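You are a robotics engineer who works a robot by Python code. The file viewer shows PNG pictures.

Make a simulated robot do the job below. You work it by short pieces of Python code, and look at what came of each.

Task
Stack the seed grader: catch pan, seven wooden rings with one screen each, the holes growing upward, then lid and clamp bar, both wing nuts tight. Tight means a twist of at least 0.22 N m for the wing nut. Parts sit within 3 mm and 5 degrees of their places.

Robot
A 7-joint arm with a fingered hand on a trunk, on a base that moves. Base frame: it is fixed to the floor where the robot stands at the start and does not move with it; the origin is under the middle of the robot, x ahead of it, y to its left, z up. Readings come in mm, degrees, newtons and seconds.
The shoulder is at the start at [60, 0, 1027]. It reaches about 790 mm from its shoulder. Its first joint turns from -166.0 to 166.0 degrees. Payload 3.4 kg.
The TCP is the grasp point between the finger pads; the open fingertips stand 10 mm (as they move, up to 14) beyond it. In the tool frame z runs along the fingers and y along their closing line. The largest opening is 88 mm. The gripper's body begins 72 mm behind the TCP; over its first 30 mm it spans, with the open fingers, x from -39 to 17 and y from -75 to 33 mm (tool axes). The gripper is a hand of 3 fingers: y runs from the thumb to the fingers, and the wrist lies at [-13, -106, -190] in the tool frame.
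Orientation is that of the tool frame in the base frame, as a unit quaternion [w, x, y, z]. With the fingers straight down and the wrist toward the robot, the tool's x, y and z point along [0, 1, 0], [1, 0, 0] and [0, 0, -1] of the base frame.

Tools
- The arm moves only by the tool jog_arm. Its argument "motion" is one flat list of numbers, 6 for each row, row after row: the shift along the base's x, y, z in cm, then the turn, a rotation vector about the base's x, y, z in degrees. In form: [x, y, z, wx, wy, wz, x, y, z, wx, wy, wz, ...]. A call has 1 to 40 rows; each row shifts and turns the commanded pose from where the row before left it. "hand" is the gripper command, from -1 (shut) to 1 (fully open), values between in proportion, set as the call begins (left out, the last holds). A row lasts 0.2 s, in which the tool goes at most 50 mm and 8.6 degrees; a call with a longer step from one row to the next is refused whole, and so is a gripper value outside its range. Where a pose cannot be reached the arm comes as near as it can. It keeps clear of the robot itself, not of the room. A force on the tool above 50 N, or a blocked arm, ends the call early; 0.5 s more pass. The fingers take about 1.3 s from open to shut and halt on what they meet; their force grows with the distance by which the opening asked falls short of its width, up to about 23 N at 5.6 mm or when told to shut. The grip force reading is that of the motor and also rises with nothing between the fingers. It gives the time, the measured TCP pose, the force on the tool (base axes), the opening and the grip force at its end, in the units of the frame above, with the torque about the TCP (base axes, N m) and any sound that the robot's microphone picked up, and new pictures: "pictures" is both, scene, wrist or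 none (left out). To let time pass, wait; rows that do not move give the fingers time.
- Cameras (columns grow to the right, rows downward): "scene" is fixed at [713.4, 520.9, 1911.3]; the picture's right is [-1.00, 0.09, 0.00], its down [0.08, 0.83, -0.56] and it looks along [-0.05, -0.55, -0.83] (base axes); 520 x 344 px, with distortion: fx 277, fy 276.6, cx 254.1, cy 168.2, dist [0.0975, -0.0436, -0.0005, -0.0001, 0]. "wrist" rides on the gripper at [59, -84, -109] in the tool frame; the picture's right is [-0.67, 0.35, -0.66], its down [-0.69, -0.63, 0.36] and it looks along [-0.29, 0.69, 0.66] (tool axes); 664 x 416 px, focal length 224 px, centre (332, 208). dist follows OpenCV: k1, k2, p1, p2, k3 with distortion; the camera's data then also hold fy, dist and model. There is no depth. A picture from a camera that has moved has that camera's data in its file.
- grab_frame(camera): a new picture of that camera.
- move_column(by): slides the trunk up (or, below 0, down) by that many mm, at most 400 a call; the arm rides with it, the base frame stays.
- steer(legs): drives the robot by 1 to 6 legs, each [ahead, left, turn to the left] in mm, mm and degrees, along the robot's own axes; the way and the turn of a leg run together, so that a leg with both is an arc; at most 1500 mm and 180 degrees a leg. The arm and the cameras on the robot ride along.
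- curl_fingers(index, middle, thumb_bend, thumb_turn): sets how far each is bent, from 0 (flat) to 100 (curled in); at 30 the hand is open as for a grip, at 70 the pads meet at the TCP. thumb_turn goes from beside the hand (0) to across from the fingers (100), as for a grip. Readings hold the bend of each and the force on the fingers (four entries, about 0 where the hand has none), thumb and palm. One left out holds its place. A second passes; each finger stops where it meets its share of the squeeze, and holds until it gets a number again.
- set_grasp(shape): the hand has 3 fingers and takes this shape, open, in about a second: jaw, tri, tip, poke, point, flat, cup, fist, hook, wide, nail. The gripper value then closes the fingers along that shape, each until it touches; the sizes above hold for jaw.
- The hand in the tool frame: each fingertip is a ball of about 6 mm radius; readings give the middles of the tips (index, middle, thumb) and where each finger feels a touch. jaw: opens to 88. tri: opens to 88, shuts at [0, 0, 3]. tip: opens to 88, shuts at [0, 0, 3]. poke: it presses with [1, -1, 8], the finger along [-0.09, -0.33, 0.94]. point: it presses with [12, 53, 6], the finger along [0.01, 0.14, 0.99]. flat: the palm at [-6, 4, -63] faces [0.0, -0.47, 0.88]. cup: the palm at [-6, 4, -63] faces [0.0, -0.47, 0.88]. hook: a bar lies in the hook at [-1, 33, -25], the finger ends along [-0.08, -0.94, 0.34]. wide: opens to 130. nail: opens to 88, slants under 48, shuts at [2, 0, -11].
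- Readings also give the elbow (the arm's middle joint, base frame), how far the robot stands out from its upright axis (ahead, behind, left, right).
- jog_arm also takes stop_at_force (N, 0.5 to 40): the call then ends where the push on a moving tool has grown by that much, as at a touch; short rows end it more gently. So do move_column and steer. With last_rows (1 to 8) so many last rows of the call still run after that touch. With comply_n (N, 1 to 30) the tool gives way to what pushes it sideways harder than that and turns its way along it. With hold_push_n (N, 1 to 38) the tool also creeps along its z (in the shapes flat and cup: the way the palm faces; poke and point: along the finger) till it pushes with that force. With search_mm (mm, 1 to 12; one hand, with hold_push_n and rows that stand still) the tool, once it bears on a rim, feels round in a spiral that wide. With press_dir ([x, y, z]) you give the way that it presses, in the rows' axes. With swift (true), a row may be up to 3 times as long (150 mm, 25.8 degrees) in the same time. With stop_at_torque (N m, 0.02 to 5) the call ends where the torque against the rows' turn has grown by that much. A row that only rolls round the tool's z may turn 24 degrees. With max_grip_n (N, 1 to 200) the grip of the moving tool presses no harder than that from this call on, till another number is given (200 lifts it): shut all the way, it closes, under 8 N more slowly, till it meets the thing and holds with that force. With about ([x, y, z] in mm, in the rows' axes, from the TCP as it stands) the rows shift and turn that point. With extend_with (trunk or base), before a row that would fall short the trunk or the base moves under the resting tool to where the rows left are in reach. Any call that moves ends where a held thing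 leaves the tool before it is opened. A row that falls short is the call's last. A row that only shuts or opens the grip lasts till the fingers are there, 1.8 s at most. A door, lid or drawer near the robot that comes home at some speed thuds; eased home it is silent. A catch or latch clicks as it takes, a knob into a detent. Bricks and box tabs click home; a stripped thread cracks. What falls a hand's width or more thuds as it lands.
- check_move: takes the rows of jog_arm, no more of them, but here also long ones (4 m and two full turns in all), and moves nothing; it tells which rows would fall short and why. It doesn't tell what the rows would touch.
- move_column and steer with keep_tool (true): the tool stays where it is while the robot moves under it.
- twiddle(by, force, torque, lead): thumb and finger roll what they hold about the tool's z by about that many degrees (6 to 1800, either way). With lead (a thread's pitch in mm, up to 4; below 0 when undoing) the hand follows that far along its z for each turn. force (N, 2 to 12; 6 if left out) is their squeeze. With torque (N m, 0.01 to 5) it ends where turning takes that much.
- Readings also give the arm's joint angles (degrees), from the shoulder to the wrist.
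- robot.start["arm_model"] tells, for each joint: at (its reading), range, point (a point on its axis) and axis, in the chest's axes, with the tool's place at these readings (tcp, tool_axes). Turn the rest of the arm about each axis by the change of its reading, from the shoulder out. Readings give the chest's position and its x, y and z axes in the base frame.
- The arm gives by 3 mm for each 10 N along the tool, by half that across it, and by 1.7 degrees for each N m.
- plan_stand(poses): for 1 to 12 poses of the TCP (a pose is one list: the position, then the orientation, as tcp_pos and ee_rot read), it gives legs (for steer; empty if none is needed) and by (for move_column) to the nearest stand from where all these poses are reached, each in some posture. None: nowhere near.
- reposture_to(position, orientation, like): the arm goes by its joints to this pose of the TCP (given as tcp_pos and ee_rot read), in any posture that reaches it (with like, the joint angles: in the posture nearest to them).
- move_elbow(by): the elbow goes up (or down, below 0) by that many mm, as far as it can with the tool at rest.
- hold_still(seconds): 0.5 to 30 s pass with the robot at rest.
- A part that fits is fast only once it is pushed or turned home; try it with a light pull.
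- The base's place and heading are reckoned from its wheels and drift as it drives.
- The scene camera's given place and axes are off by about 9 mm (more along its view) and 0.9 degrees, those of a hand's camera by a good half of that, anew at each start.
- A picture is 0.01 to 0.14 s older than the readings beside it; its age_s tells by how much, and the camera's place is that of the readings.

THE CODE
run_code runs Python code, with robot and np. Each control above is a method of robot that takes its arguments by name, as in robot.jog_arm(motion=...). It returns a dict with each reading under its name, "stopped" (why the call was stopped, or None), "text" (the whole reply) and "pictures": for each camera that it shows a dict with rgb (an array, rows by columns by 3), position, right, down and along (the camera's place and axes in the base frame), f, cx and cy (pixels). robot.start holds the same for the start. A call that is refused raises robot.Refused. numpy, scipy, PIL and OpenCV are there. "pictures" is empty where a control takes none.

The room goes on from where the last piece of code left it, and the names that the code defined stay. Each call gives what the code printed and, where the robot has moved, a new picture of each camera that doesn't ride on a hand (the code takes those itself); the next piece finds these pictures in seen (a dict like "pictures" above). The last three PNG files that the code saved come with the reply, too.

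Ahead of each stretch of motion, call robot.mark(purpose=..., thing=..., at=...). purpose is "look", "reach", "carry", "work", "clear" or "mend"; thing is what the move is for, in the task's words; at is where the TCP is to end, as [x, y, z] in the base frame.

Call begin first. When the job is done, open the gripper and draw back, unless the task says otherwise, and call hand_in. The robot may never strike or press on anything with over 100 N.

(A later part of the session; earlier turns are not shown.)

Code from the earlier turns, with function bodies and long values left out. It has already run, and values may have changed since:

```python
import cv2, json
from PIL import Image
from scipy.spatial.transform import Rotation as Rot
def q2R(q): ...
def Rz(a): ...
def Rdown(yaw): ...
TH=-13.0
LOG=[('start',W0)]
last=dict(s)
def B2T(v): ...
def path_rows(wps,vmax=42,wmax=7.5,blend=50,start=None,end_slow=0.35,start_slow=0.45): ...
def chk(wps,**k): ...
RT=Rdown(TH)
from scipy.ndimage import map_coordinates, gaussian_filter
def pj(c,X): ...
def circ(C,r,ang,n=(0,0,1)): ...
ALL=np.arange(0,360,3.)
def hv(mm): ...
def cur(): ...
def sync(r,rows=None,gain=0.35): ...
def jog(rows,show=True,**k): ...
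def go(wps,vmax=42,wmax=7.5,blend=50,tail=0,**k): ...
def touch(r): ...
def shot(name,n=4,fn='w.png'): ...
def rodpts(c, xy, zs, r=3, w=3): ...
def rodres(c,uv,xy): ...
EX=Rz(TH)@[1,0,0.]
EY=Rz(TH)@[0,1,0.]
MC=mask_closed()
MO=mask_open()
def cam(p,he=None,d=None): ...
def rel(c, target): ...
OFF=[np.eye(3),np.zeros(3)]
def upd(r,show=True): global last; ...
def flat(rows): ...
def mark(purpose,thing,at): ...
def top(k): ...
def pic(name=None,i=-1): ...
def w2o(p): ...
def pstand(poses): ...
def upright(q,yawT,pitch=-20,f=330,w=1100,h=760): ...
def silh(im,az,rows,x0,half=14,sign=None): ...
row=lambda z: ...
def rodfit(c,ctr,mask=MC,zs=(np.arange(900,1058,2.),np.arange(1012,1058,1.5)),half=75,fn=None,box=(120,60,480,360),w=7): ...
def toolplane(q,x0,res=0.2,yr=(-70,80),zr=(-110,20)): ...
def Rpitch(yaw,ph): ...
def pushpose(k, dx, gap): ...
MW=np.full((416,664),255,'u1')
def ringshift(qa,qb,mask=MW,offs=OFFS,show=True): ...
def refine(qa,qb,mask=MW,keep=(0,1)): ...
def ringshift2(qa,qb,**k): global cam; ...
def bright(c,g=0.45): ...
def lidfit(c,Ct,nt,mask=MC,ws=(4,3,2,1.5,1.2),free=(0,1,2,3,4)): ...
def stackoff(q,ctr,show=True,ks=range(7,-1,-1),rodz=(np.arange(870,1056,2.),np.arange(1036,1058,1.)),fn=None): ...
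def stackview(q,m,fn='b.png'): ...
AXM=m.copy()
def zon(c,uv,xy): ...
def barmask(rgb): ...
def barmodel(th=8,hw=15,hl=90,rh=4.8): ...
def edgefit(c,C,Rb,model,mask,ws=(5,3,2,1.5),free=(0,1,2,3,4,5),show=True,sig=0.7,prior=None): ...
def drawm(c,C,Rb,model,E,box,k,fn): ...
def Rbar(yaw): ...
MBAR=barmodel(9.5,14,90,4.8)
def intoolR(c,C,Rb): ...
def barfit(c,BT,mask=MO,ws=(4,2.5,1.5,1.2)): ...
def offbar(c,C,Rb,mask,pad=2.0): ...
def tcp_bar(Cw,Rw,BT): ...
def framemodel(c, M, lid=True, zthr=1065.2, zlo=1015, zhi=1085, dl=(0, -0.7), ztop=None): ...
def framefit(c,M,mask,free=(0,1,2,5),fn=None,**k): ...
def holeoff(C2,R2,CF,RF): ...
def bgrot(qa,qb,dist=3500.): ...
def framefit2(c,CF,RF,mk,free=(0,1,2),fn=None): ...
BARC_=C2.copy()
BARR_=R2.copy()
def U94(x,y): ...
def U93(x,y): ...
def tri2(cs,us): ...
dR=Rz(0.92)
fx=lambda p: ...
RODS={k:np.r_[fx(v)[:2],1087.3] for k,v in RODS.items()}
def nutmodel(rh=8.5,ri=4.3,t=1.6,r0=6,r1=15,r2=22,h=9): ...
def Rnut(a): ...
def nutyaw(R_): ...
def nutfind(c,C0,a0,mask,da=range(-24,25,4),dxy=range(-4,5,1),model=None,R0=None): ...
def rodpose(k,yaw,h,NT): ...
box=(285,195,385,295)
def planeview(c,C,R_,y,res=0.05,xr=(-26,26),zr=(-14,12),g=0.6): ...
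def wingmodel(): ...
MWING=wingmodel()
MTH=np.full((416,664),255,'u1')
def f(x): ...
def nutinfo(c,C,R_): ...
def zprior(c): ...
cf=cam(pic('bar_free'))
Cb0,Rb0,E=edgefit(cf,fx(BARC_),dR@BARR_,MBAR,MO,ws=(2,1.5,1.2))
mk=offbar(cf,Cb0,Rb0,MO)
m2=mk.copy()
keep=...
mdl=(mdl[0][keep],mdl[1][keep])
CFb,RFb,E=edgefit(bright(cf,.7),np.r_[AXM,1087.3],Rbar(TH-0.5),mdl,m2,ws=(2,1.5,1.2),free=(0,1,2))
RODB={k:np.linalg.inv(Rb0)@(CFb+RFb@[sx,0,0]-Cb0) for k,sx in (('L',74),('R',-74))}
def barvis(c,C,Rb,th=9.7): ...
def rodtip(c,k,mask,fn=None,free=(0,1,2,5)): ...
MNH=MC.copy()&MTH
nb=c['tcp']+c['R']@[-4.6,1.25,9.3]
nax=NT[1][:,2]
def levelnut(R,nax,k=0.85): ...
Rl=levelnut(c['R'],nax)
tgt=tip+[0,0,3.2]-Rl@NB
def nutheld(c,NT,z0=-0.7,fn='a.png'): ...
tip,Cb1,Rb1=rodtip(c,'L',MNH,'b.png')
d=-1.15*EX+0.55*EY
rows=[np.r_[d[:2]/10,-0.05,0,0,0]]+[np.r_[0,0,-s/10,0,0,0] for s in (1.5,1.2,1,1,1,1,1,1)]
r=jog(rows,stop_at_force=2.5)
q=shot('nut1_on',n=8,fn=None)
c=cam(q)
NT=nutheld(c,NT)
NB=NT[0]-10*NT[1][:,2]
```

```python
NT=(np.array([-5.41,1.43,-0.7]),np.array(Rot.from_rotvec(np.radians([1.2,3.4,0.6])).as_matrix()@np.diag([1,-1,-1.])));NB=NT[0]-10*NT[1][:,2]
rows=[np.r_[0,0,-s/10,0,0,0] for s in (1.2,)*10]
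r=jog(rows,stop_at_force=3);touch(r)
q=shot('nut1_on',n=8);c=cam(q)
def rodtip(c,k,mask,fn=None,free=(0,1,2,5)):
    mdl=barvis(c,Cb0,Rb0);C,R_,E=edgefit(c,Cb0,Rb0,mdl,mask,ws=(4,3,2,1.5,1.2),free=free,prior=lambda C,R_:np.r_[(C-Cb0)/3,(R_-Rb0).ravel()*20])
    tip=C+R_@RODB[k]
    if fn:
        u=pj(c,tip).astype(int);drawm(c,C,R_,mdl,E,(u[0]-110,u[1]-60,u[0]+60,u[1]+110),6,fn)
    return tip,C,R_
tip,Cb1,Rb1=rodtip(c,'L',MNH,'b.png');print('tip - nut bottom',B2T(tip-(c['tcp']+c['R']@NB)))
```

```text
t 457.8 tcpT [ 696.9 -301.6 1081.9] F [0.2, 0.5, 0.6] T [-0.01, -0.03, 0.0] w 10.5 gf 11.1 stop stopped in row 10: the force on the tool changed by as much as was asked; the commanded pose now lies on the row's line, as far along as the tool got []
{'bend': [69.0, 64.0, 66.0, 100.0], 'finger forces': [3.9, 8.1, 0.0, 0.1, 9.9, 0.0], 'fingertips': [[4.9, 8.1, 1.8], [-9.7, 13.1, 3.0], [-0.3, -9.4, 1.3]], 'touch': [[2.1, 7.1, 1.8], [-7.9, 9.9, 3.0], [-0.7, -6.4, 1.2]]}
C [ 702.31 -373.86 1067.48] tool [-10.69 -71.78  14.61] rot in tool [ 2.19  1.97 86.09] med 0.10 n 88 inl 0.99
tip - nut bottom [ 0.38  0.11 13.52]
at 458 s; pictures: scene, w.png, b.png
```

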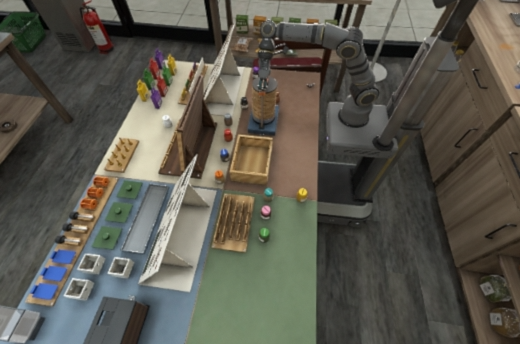

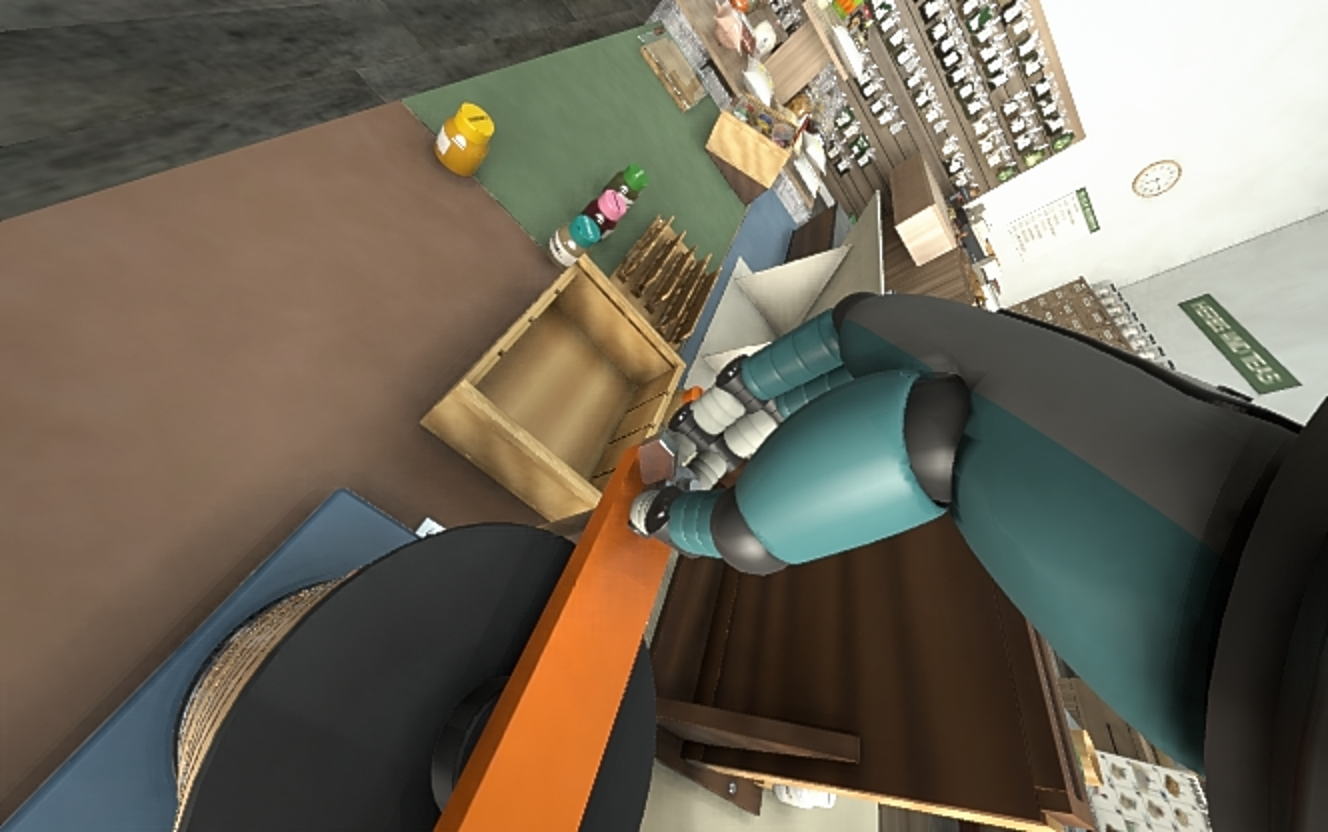

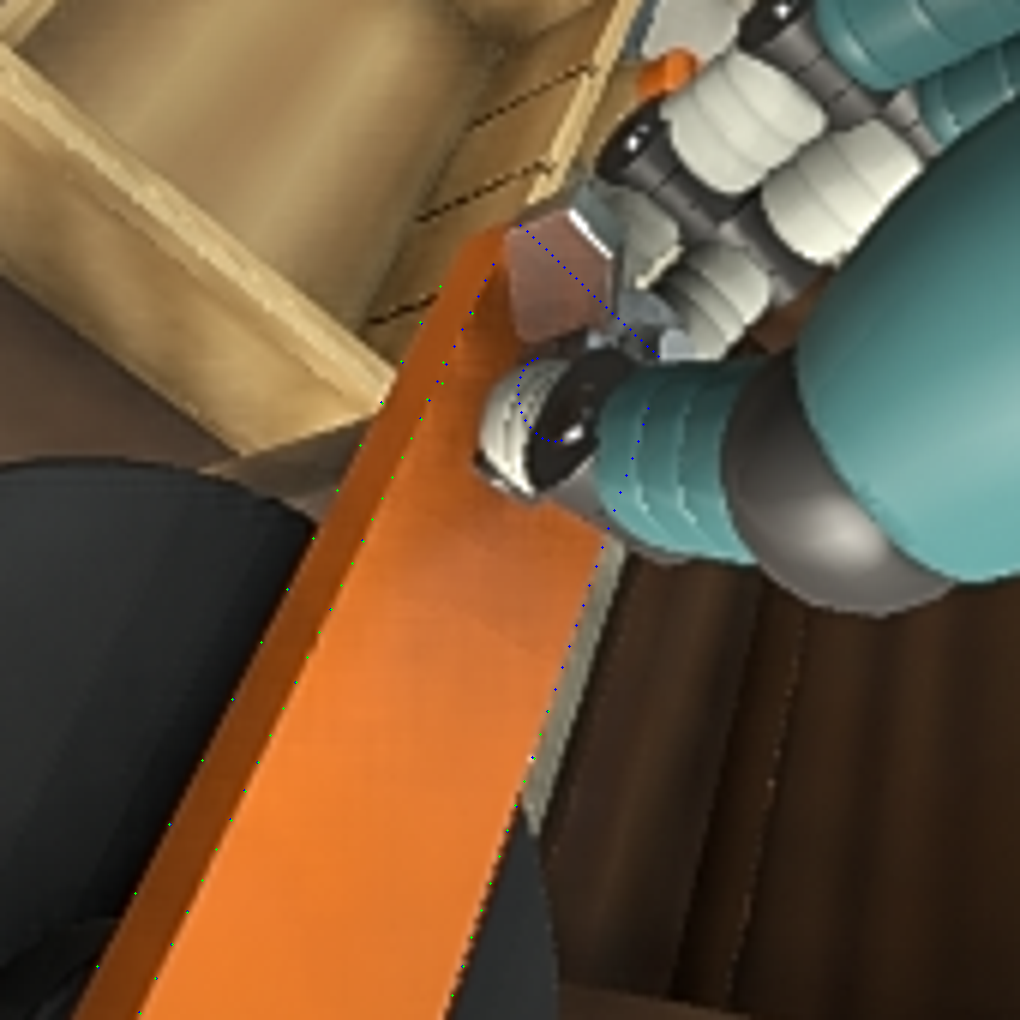

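```python
def turn(deg,ab,step=8.4,dz=0.0,**k):
    n=int(np.ceil(abs(deg)/step));rows=[np.r_[0,0,dz/n/10,0,0,deg/n]]*n
    r=upd(robot.jog_arm(motion=flat(rows),about=[float(v) for v in OFF[0].T@ab],**k));sync(r);touch(r)
    print([l for l in r['text'].split('\n') if not any(l.startswith(s) for s in('time_s','tcp_pos','ee_rot','contact_force','torque:','grip_width','grasp_force','shape','bend','finger','touch','elbow','trunk','robot x','stands','chest'))])
    y=B2T(q2R(r['ee_rot'])[:,1]);print('yaw %.1f'%np.degrees(np.arctan2(y[1],y[0])));return r
ab=c['R']@(0.5*(NB+NT[0]))
mark('work','wing nut 1',cur()[0]+[0,0,-1])
r=turn(-176,ab,hold_push_n=2.5,stop_at_torque=0.15)
q=shot('nut1_t1',n=8);c=cam(q)
tip,Cb1,Rb1=rodtip(c,'L',MNH,'b.png');print('tip - nut bottom',B2T(tip-(c['tcp']+c['R']@NB)))
```

```text
t 462.5 tcpT [ 708.  -299.8 1080.1] F [1.9, -0.8, 2.9] T [0.04, 0.05, 0.02] w 10.1 gf 10.8 stop None []
{'bend': [70.0, 63.0, 67.0, 100.0], 'finger forces': [3.0, 8.0, 0.0, 0.0, 9.1, 0.1], 'fingertips': [[4.8, 7.8, 1.5], [-10.6, 13.1, 4.2], [2.0, -10.6, 2.1]], 'touch': [[2.3, 6.2, 2.1], [-8.8, 9.4, 3.4], [-0.8, -5.6, 2.9]]}
['joint angles: [-35.4, 39.8, -26.1, 47.5, -19.7, 107.7, 99.8]', "joints allow a turn about the tool's z of: [0.0, -200.0]"]
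yaw -91.2
C [ 701.36 -374.1  1068.5 ] tool [-4.74 74.18 12.34] rot in tool [ -2.2    2.49 -90.11] med 0.10 n 161 inl 0.99
tip - nut bottom [-1.01  0.4  16.05]
at 462 s; pictures: scene, w.png, b.png
```

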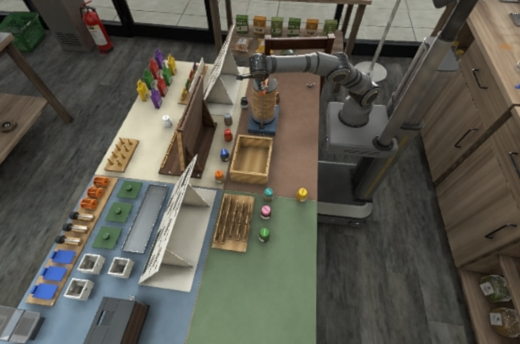

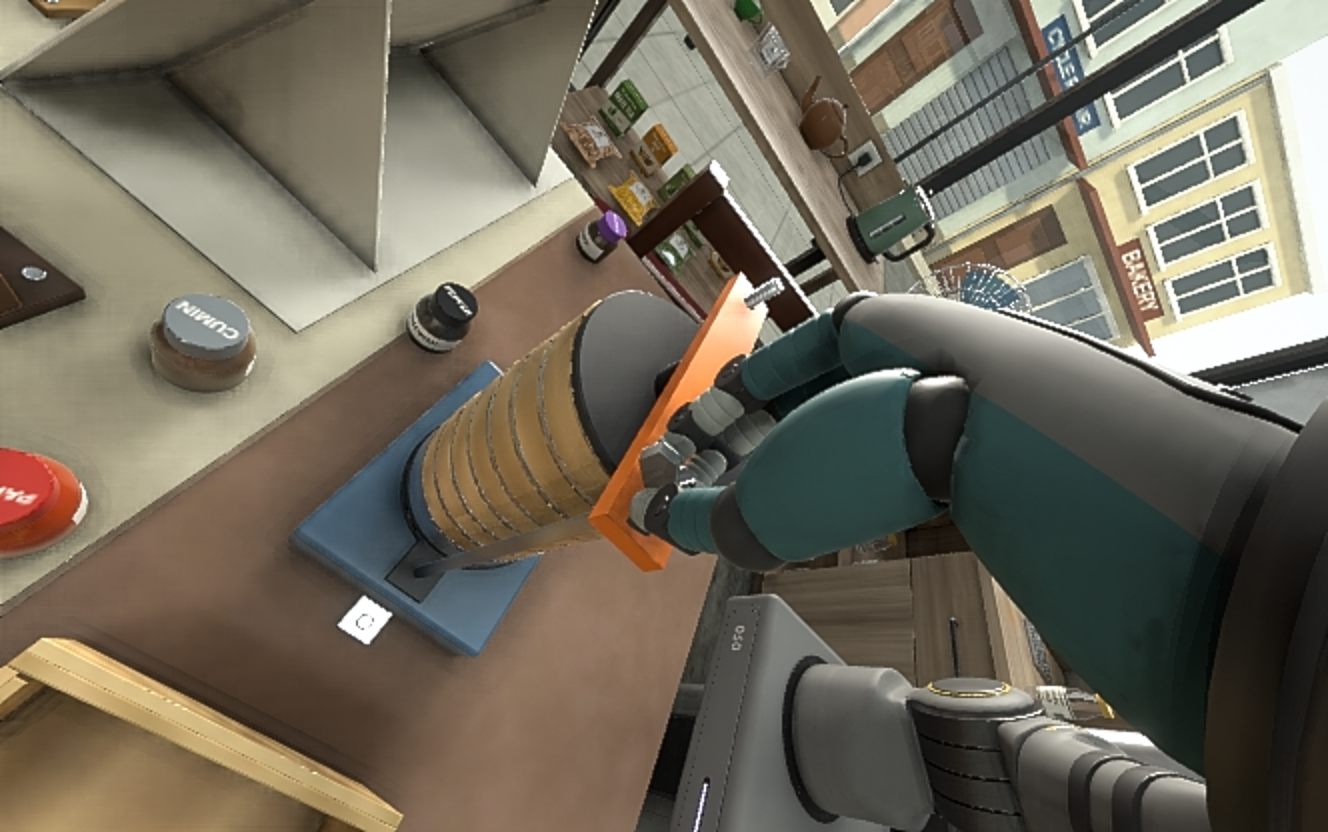

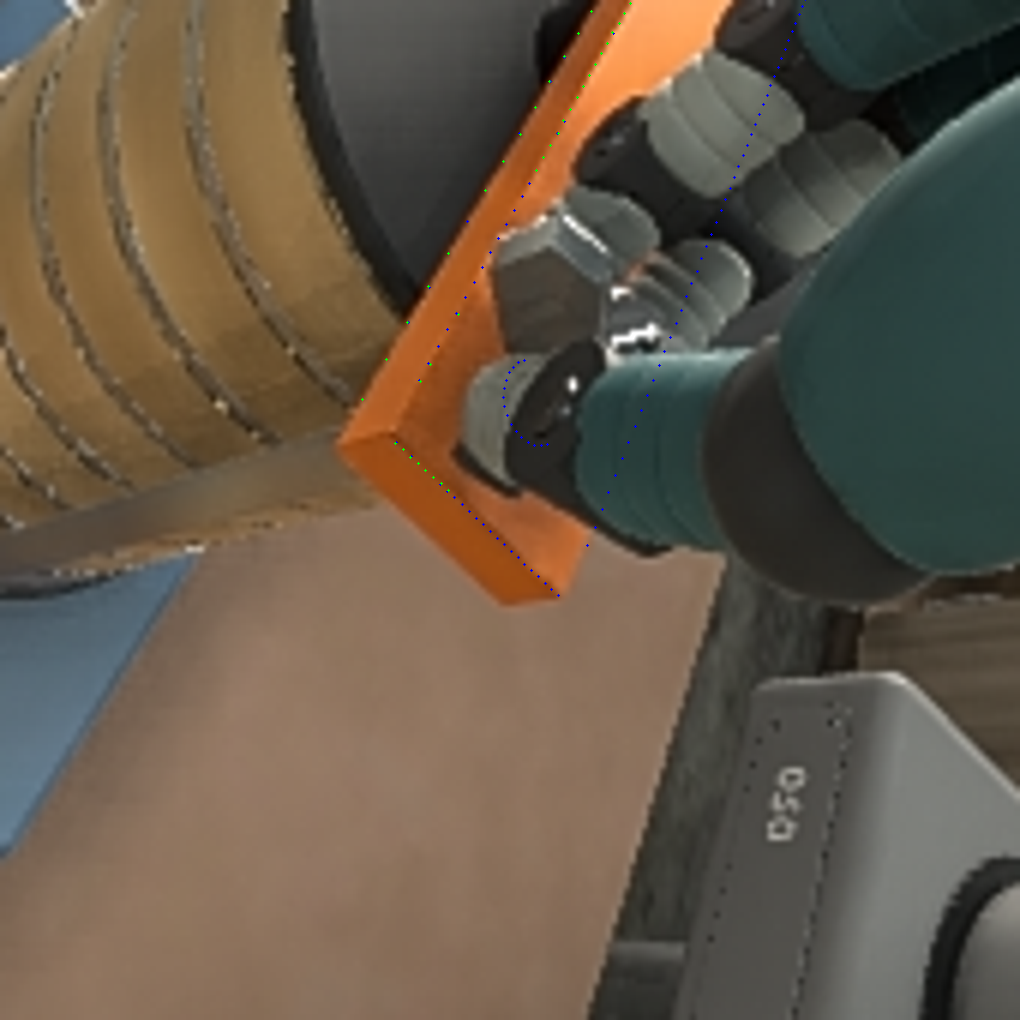

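```python
AXN=tip.copy()   # rod tip in this picture's frame
r=jog([np.r_[0,0,0.15,0,0,0]],hand=hv(56));touch(r)
q=shot('nut1_open',n=8,fn=None);c=cam(q)
tip,Cb1,Rb1=rodtip(c,'L',MNH&MO)
def nutonrod(c,tip,Cb1,a0,mask,fn='a.png',da=range(-24,25,4),hs=np.arange(9,17,1.)):
    mdl=nutmodel(rh=8.8,ri=4.25,t=2.0,r0=6,r1=15.3,r2=22.2,h=9.2);k=np.hypot(mdl[0][:,0],mdl[0][:,1])>5;P,T=list(mdl[0][k]),list(mdl[1][k])
    mdl=(np.array(P),np.array(T));best=[]
    img=gaussian_filter(bright(c,.7)['rgb'],(0.6,0.6,0));G=np.sqrt((np.gradient(img,axis=0)**2+np.gradient(img,axis=1)**2).sum(2))**.5*(mask>0)
    for a in da:
        for h in hs:
            C=np.r_[tip[:2],Cb1[2]+h];u=pj(c,C+mdl[0]@Rnut(a0+a).T);best.append((map_coordinates(G,[u[:,1],u[:,0]],order=1).mean(),a,h))
    _,a,h=max(best);C0=np.r_[tip[:2],Cb1[2]+h]
    C,R_,E=edgefit(bright(c,.7),C0,Rnut(a0+a),mdl,mask,ws=(1.5,1.2,1.0),sig=.5,free=(0,1,2,5),prior=lambda C,R_:np.repeat((C-C0)[:2]/0.5,10),show=False)
    print('nut top over bar %.2f'%(C[2]-Cb1[2]),'off',B2T((C-tip)[:2]).round(2),'wings %.1f'%nutyaw(R_))
    if fn: u=pj(c,C).astype(int);drawm(c,C,R_,mdl,E,(u[0]-50,u[1]-50,u[0]+50,u[1]+50),10,fn)
    return C,R_
Cn,Rn=nutonrod(c,tip,Cb1,0,MO)
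```

```text
t 463.2 tcpT [ 708.2 -299.7 1080.6] F [1.9, -1.0, 0.2] T [-0.05, 0.02, -0.02] w 12.3 gf 0.2 stop None []
{'bend': [69.0, 61.0, 66.0, 100.0], 'finger forces': [0.3, 0.1, 0.0, 0.0, 0.3, 0.0], 'fingertips': [[5.4, 8.8, 1.7], [-10.1, 15.1, 3.6], [1.4, -11.7, 2.0]], 'touch': [[0.6, 5.7, 2.9], None, [-1.4, -7.1, 3.0]]}
C [ 701.65 -374.86 1068.59] tool [-4.44 74.95 13.3 ] rot in tool [ -2.15   2.52 -90.36] med 0.10 n 154 inl 0.95
nut top over bar 10.15 off [ 0.01 -0.  ] wings 11.5
at 464 s; pictures: scene, a.png
```

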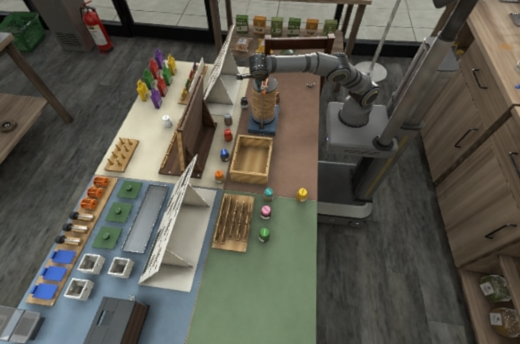

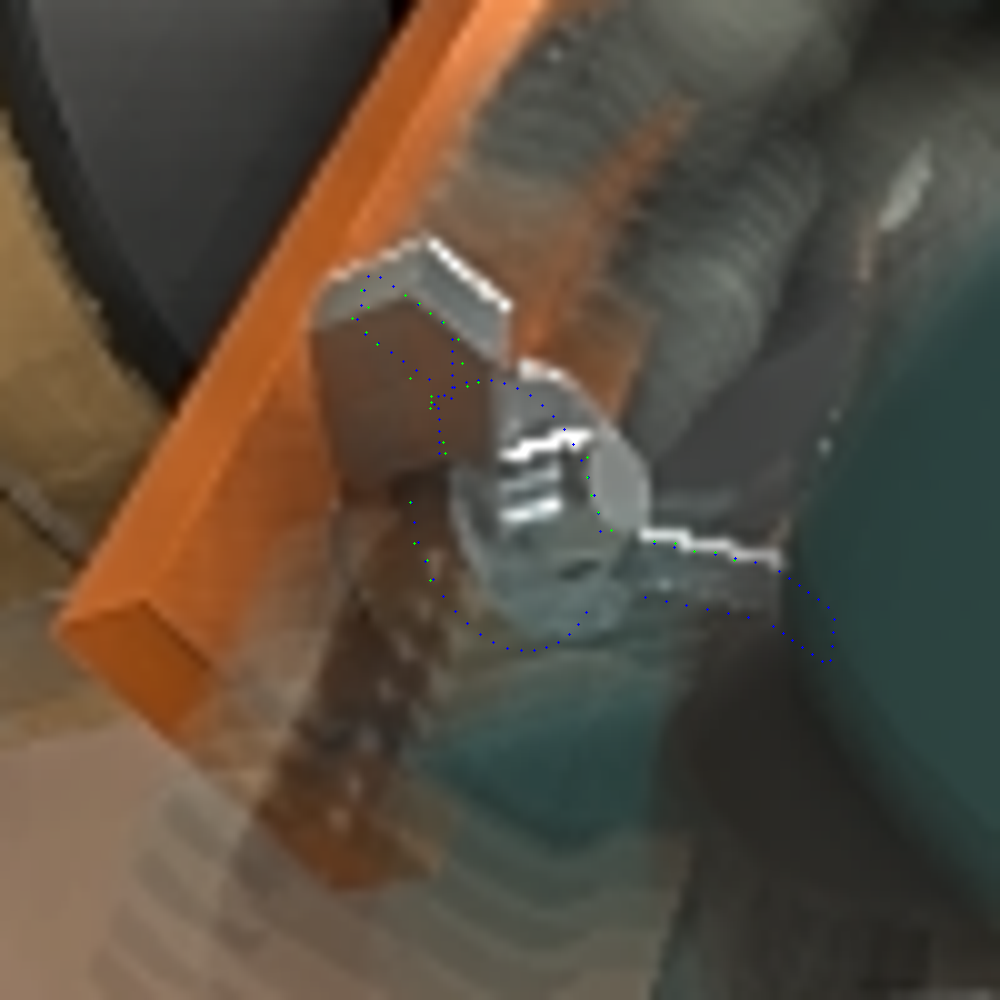

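```python
q=shot('nut1_open',n=8,fn=None);c=cam(q)
MO56=MW.copy();cv2.fillPoly(MO56,[np.array([(293,275),(330,268),(360,250),(360,325),(300,312)],'i4')],0);cv2.fillPoly(MO56,[np.array([(338,232),(362,228),(366,250),(352,266),(338,270)],'i4')],255);cv2.fillPoly(MO56,[np.array([(332,195),(345,192),(372,215),(352,228),(334,218)],'i4')],0)
tip,Cb1,Rb1=rodtip(c,'L',MO56)
Cn,Rn=nutonrod(c,tip,Cb1,0,MO56,hs=np.arange(12,18,.5))
```

```text
C [ 701.61 -374.82 1068.47] tool [-4.45 74.9  13.39] rot in tool [ -2.16   2.51 -90.33] med 0.10 n 182 inl 0.88
nut top over bar 14.86 off [-0.03  0.02] wings 9.4
at 464 s; pictures: a.png
```

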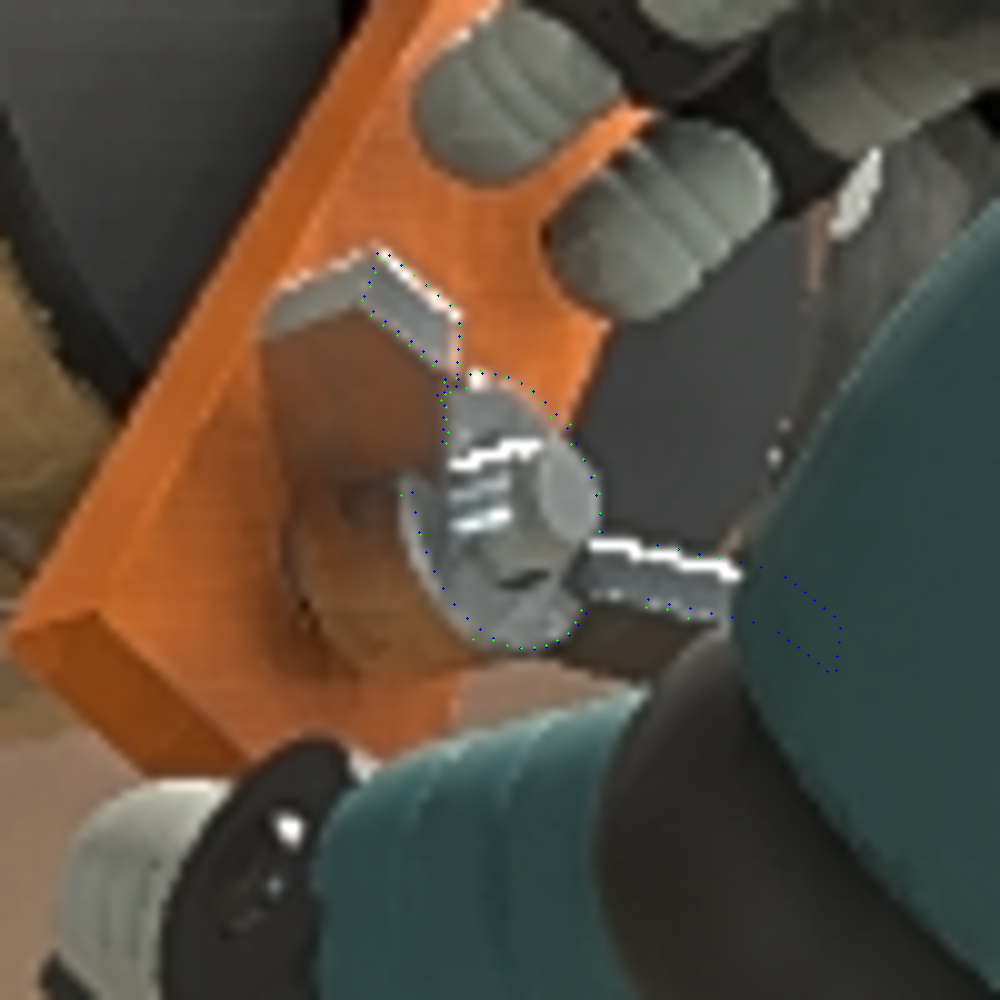

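```python
AXL=rel(c,tip);ZBAR=rel(c,Cb1)[2];ZN=ZBAR+14.9;WA=9.4
print(B2T(AXL),ZBAR)
def circ_pt(AXp,a,z,rho=16.5): return np.r_[AXp[:2]+rho*(Rz(TH+a)@[1,0,0])[:2],z]
TIPP=np.array([1.5,1,2.4])
p0,R0=cur()
g=circ_pt(AXL,WA+55,ZN+3.5)-RT@TIPP
wps=[(p0+[0,0,24],Rdown(TH-80)),(g+[0,0,30],RT)]
t=chk(wps+[(g,RT)]);assert 'every row' in t
mark('reach','wing nut 1',g)
r=go(wps,vmax=20,wmax=8.4,blend=12)
r=upd(robot.set_grasp(shape='poke'));touch(r)
q=shot('poke1',n=6);c=cam(q)
```

```text
[ 701.68 -301.27 1087.28] 1068.571836903946
15 rows: every row is in reach
fingertips at the last pose, as now bent (base frame): [[566.0, -492.0, 1086.0], [564.0, -507.0, 1085.0], [500.0, -483.0, 1087.0]]
t 466.9 tcpT [ 707.8 -287.4 1118.8] F [-0.9, -0.1, 0.3] T [-0.01, 0.0, 0.01] w 54.5 gf 0.0 stop None []
  err [ 0.14  0.47 -0.57] [0.11 0.23 0.21] joints [-32.0, 3.2, -18.8, 89.0, -9.3, 52.5, 17.5] chest z 1027.1
t 468.5 tcpT [ 707.9 -287.2 1118.8] F [-1.2, 0.1, 0.5] T [0.0, 0.03, 0.01] w 0.0 gf 0.2 stop None []
{'bend': [68.0, 91.0, 100.0, 94.0], 'finger forces': [0.0, 0.0, 0.0, 0.0, 0.0, 0.0], 'fingertips': [[1.2, 5.1, 3.9], [-7.5, -2.9, -37.3], [8.8, 2.2, -31.9]]}
at 468 s; pictures: scene, w.png
```

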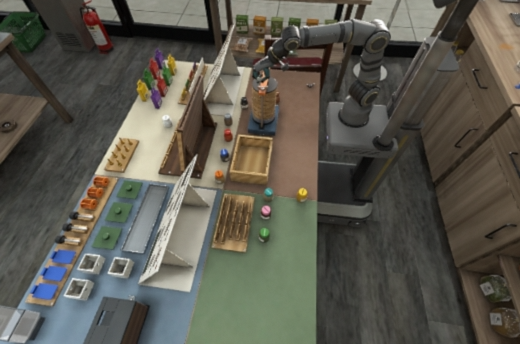

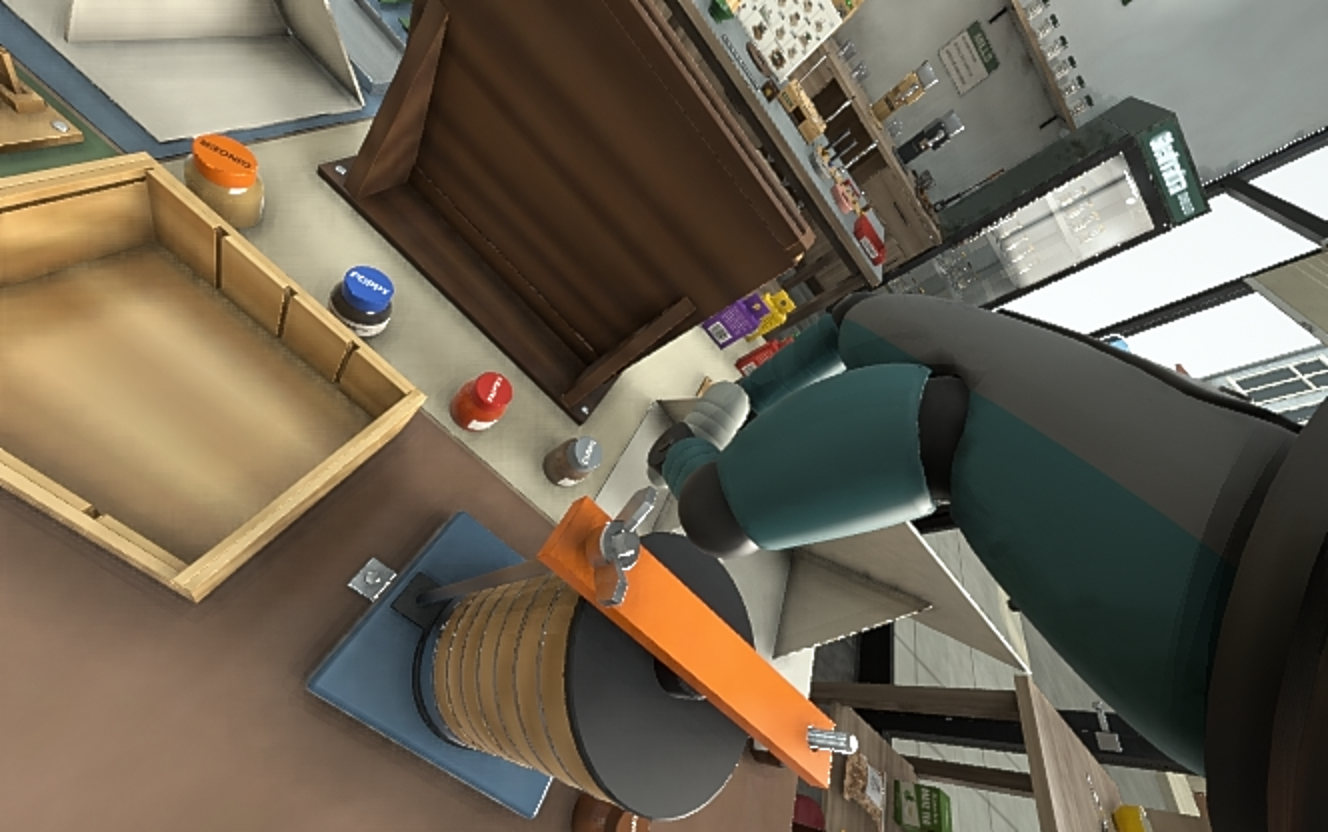

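```python
MPK=np.full((416,664),255,'u1');cv2.fillPoly(MPK,[np.array([(320,232),(335,205),(350,188),(420,140),(664,190),(664,416),(520,416),(460,262),(380,282),(350,282),(336,262),(324,246)],'i4')],0)
tip,Cb1,Rb1=rodtip(c,'L',MPK)
Cn,Rn=nutonrod(c,tip,Cb1,9,MPK,hs=np.arange(12,18,.5),da=range(-8,9,4))
TIPP=np.array([1.2,5.0,3.6])
AXL=rel(c,tip);ZBAR=rel(c,Cb1)[2];ZN=ZBAR+Cn[2]-Cb1[2];WA=nutyaw(Rn)
def spinrows(AXp,a0,a1,z0,dz,rho=16.8,step=24):
    n=int(np.ceil(abs(a1-a0)/step));P=[circ_pt(AXp,a,z,rho)-RT@TIPP for a,z in zip(np.linspace(a0,a1,n+1),np.linspace(z0,z0+dz,n+1))]
    return P[0],[np.r_[(P[i+1]-P[i])/10,0,0,0] for i in range(n)]
a0=WA+55;a1=-80-360
g,rows=spinrows(AXL,a0,a1,ZN+3.3,-1.6)
pre=path_rows([(g+[0,0,12],RT),(g,RT)],vmax=12,blend=5);print(len(pre),len(rows))
mark('work','wing nut 1',g+10*np.sum(rows,0)[:3])
r=jog(pre+rows,stop_at_force=6);touch(r)
q=shot('spin1',n=8);c=cam(q)
```

```text
C [ 700.98 -370.61 1070.43] tool [-82.85  -6.82  48.65] rot in tool [-0.26 -0.19  1.09] med 0.19 n 257 inl 0.90
nut top over bar 15.02 off [-0.   -0.01] wings 14.0
5 22
t 472.0 tcpT [ 707.7 -309.1 1092.1] F [0.9, 0.3, 0.1] T [0.01, 0.0, 0.02] w 0.0 gf 0.1 stop stopped in row 12: the force on the tool changed by as much as was asked; the commanded pose now lies on the row's line, as far along as the tool got []
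{'bend': [71.0, 93.0, 100.0, 100.0], 'finger forces': [0.9, 0.1, 0.0, 0.0, 0.1, 0.0], 'fingertips': [[1.9, 0.9, 1.9], [-7.6, -3.3, -39.8], [5.3, -2.8, -34.5]], 'touch': [[-2.2, -0.6, 5.9], None, None]}
at 472 s; pictures: scene, a.png, w.png
```

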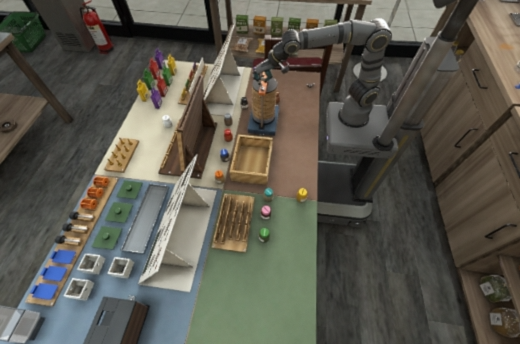

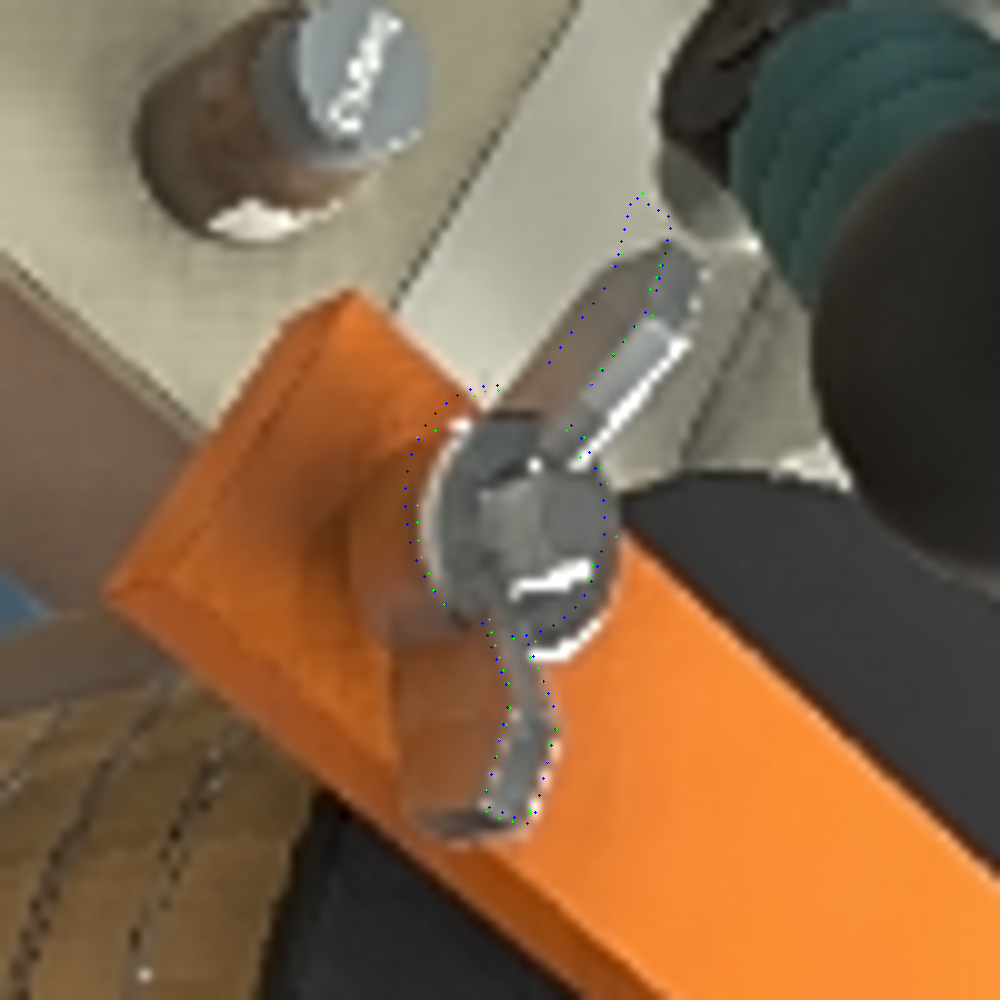

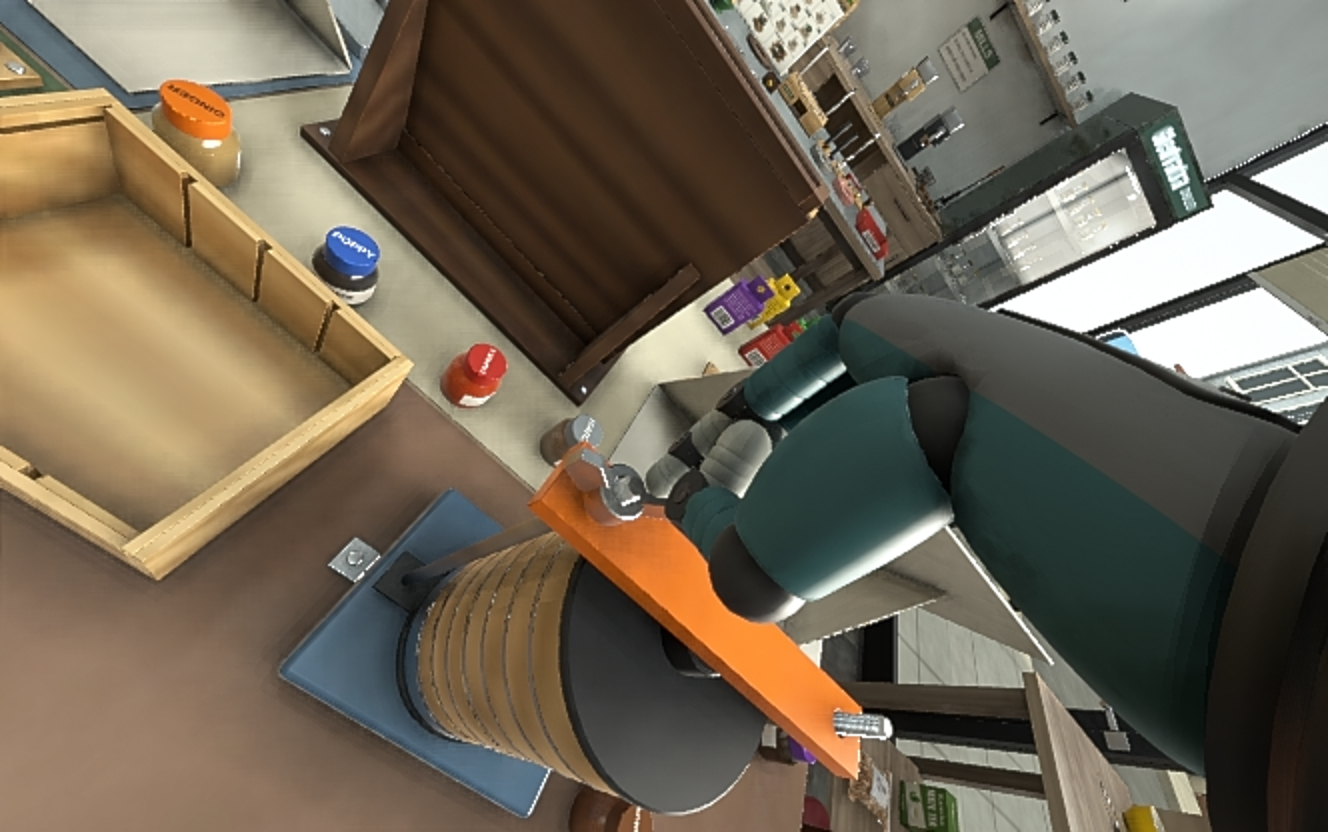

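```python
print([q_[0] for q_ in LOG[-12:]])
q=pic('spin1');Image.fromarray(q['rgb'].astype('u1')).resize((1328,832),Image.BICUBIC).save('w.png')
print(last['text'])
```

```text
['nut1_hover', 'nut1_down', 'nut1_grip', 'nut1_over', 'nut1_near', 'nut1_on', 'nut1_on', 'nut1_t1', 'nut1_open', 'nut1_open', 'poke1', 'spin1']
time_s: 472.0
tcp_pos: [527.3, -511.2, 1092.1]
ee_rot: [-0.001, 0.781, 0.625, 0.001]
contact_force: [0.9, 0.3, 0.1]
torque: [0.01, 0.0, 0.02]
grip_width: 0.0
grasp_force: 0.1
shape: poke
bend: [71.0, 93.0, 100.0, 100.0]
finger forces: [0.9, 0.1, 0.0, 0.0, 0.1, 0.0]
fingertips: [[1.9, 0.9, 1.9], [-7.6, -3.3, -39.8], [5.3, -2.8, -34.5]]
touch: [[-2.2, -0.6, 5.9], -, -]
joint angles: [-29.9, 1.6, -19.6, 95.5, -8.3, 46.8, 15.0]
elbow: [108.6, -496.7, 1286.2]
joints allow a turn about the tool's z of: [100.0, -110.0]
trunk travel left (down, up): [-501.0, 89.0]
robot x, y, heading: [7.1, -482.5, -11.9]
stands out: [548.0, 279.0, 271.0, 279.0]
chest position: [9.7, -480.6, 1027.1]
chest axes: [[0.9781, -0.2083, 0.0003], [0.2083, 0.9781, -0.0007], [-0.0002, 0.0008, 1.0]]
stopped in row 12: the force on the tool changed by as much as was asked; the commanded pose now lies on the row's line, as far along as the tool got
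at 472 s; pictures: w.png
```

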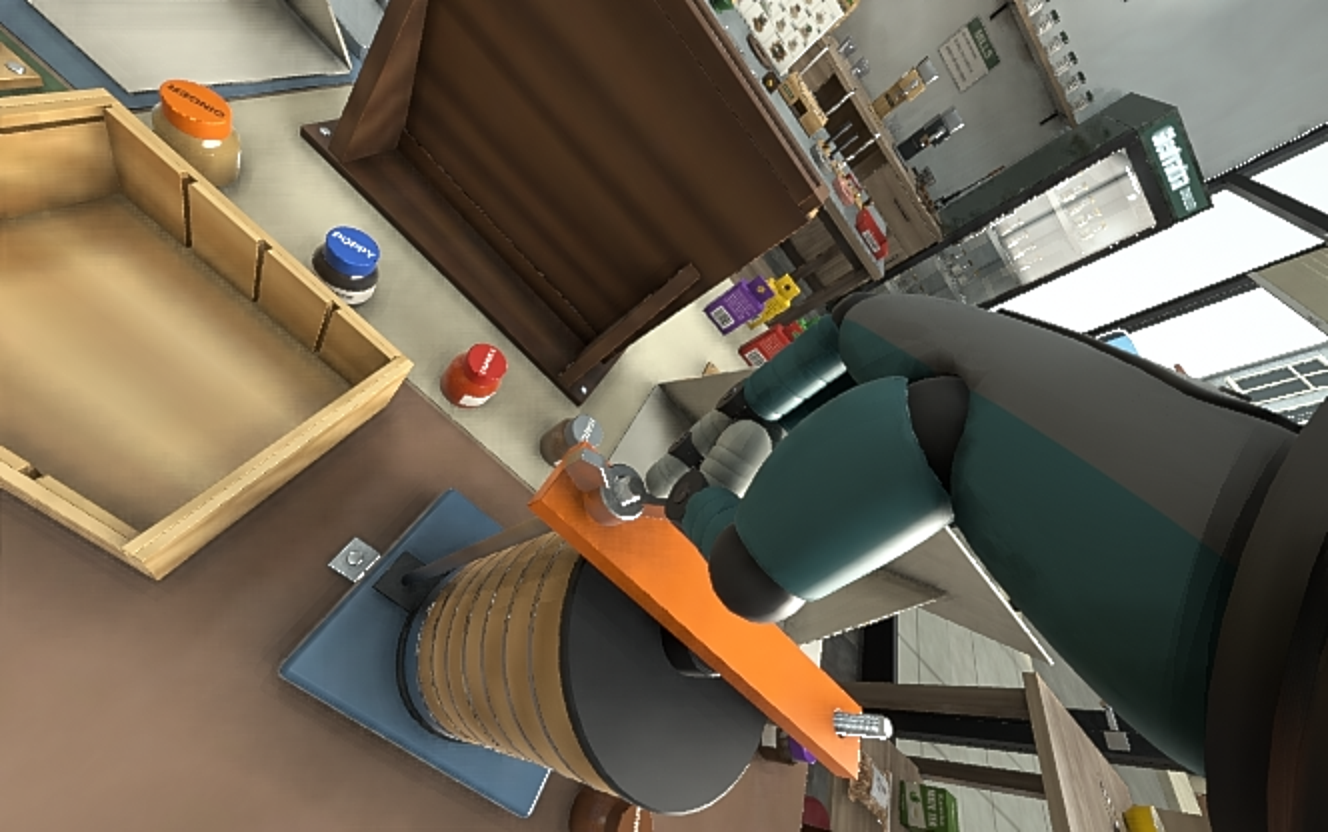

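```python
c=cam(q)
print(B2T(c['tcp']),B2T(Cb0),B2T(RODS['L']),B2T(RODS['R']),RODB)
m=np.zeros((416,664),np.uint8)
cv2.fillPoly(m,[np.array([[255,215],[300,212],[322,232],[322,256],[335,262],[352,275],[350,300],[375,315],[400,312],[450,350],[450,400],[400,400],[300,310],[255,260]])],1)
MSP=m
tip,Cb1,Rb1=rodtip(c,'L',MSP,None)
print(B2T(tip),B2T(Cb1),np.degrees(Rot.from_matrix(Rb1@Rb0.T).as_rotvec()))
mdl=barvis(c,Cb1,Rb1);C_,R_,E=edgefit(c,Cb1,Rb1,mdl,MSP,ws=(1.5,1.2),free=(0,1,2,3,4,5))
print(np.degrees(Rot.from_matrix(R_@Rb0.T).as_rotvec()))
drawm(c,C_,R_,mdl,E,(250,200,460,400),5,'a.png')
Image.fromarray(bright(c,.7)['rgb'].astype('u1')).crop((265,205,365,285)).resize((1200,960),Image.BICUBIC).save('b.png')
```

```text
[ 707.59 -309.11 1092.19] [ 701.88 -373.87 1068.1 ] [ 703.19 -300.48 1087.3 ] [ 701.91 -448.47 1087.3 ] {'L': array([73.31, -0.75, 18.87]), 'R': array([-74.68,   0.82,  18.53])}
C [ 700.96 -372.44 1068.6 ] tool [-63.38  -6.78  23.43] rot in tool [-0.13 -0.28  1.18] med 0.11 n 226 inl 0.89
[ 701.5  -299.08 1087.3 ] [ 700.96 -372.44 1068.6 ] [-0.    0.    0.08]
C [ 701.71 -373.07 1067.13] tool [-64.02  -6.03  24.89] rot in tool [ 0.23 -1.13  1.61] med 0.10 n 214 inl 0.89
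[-0.74  0.54 -0.36]
at 472 s; pictures: a.png, b.png
```

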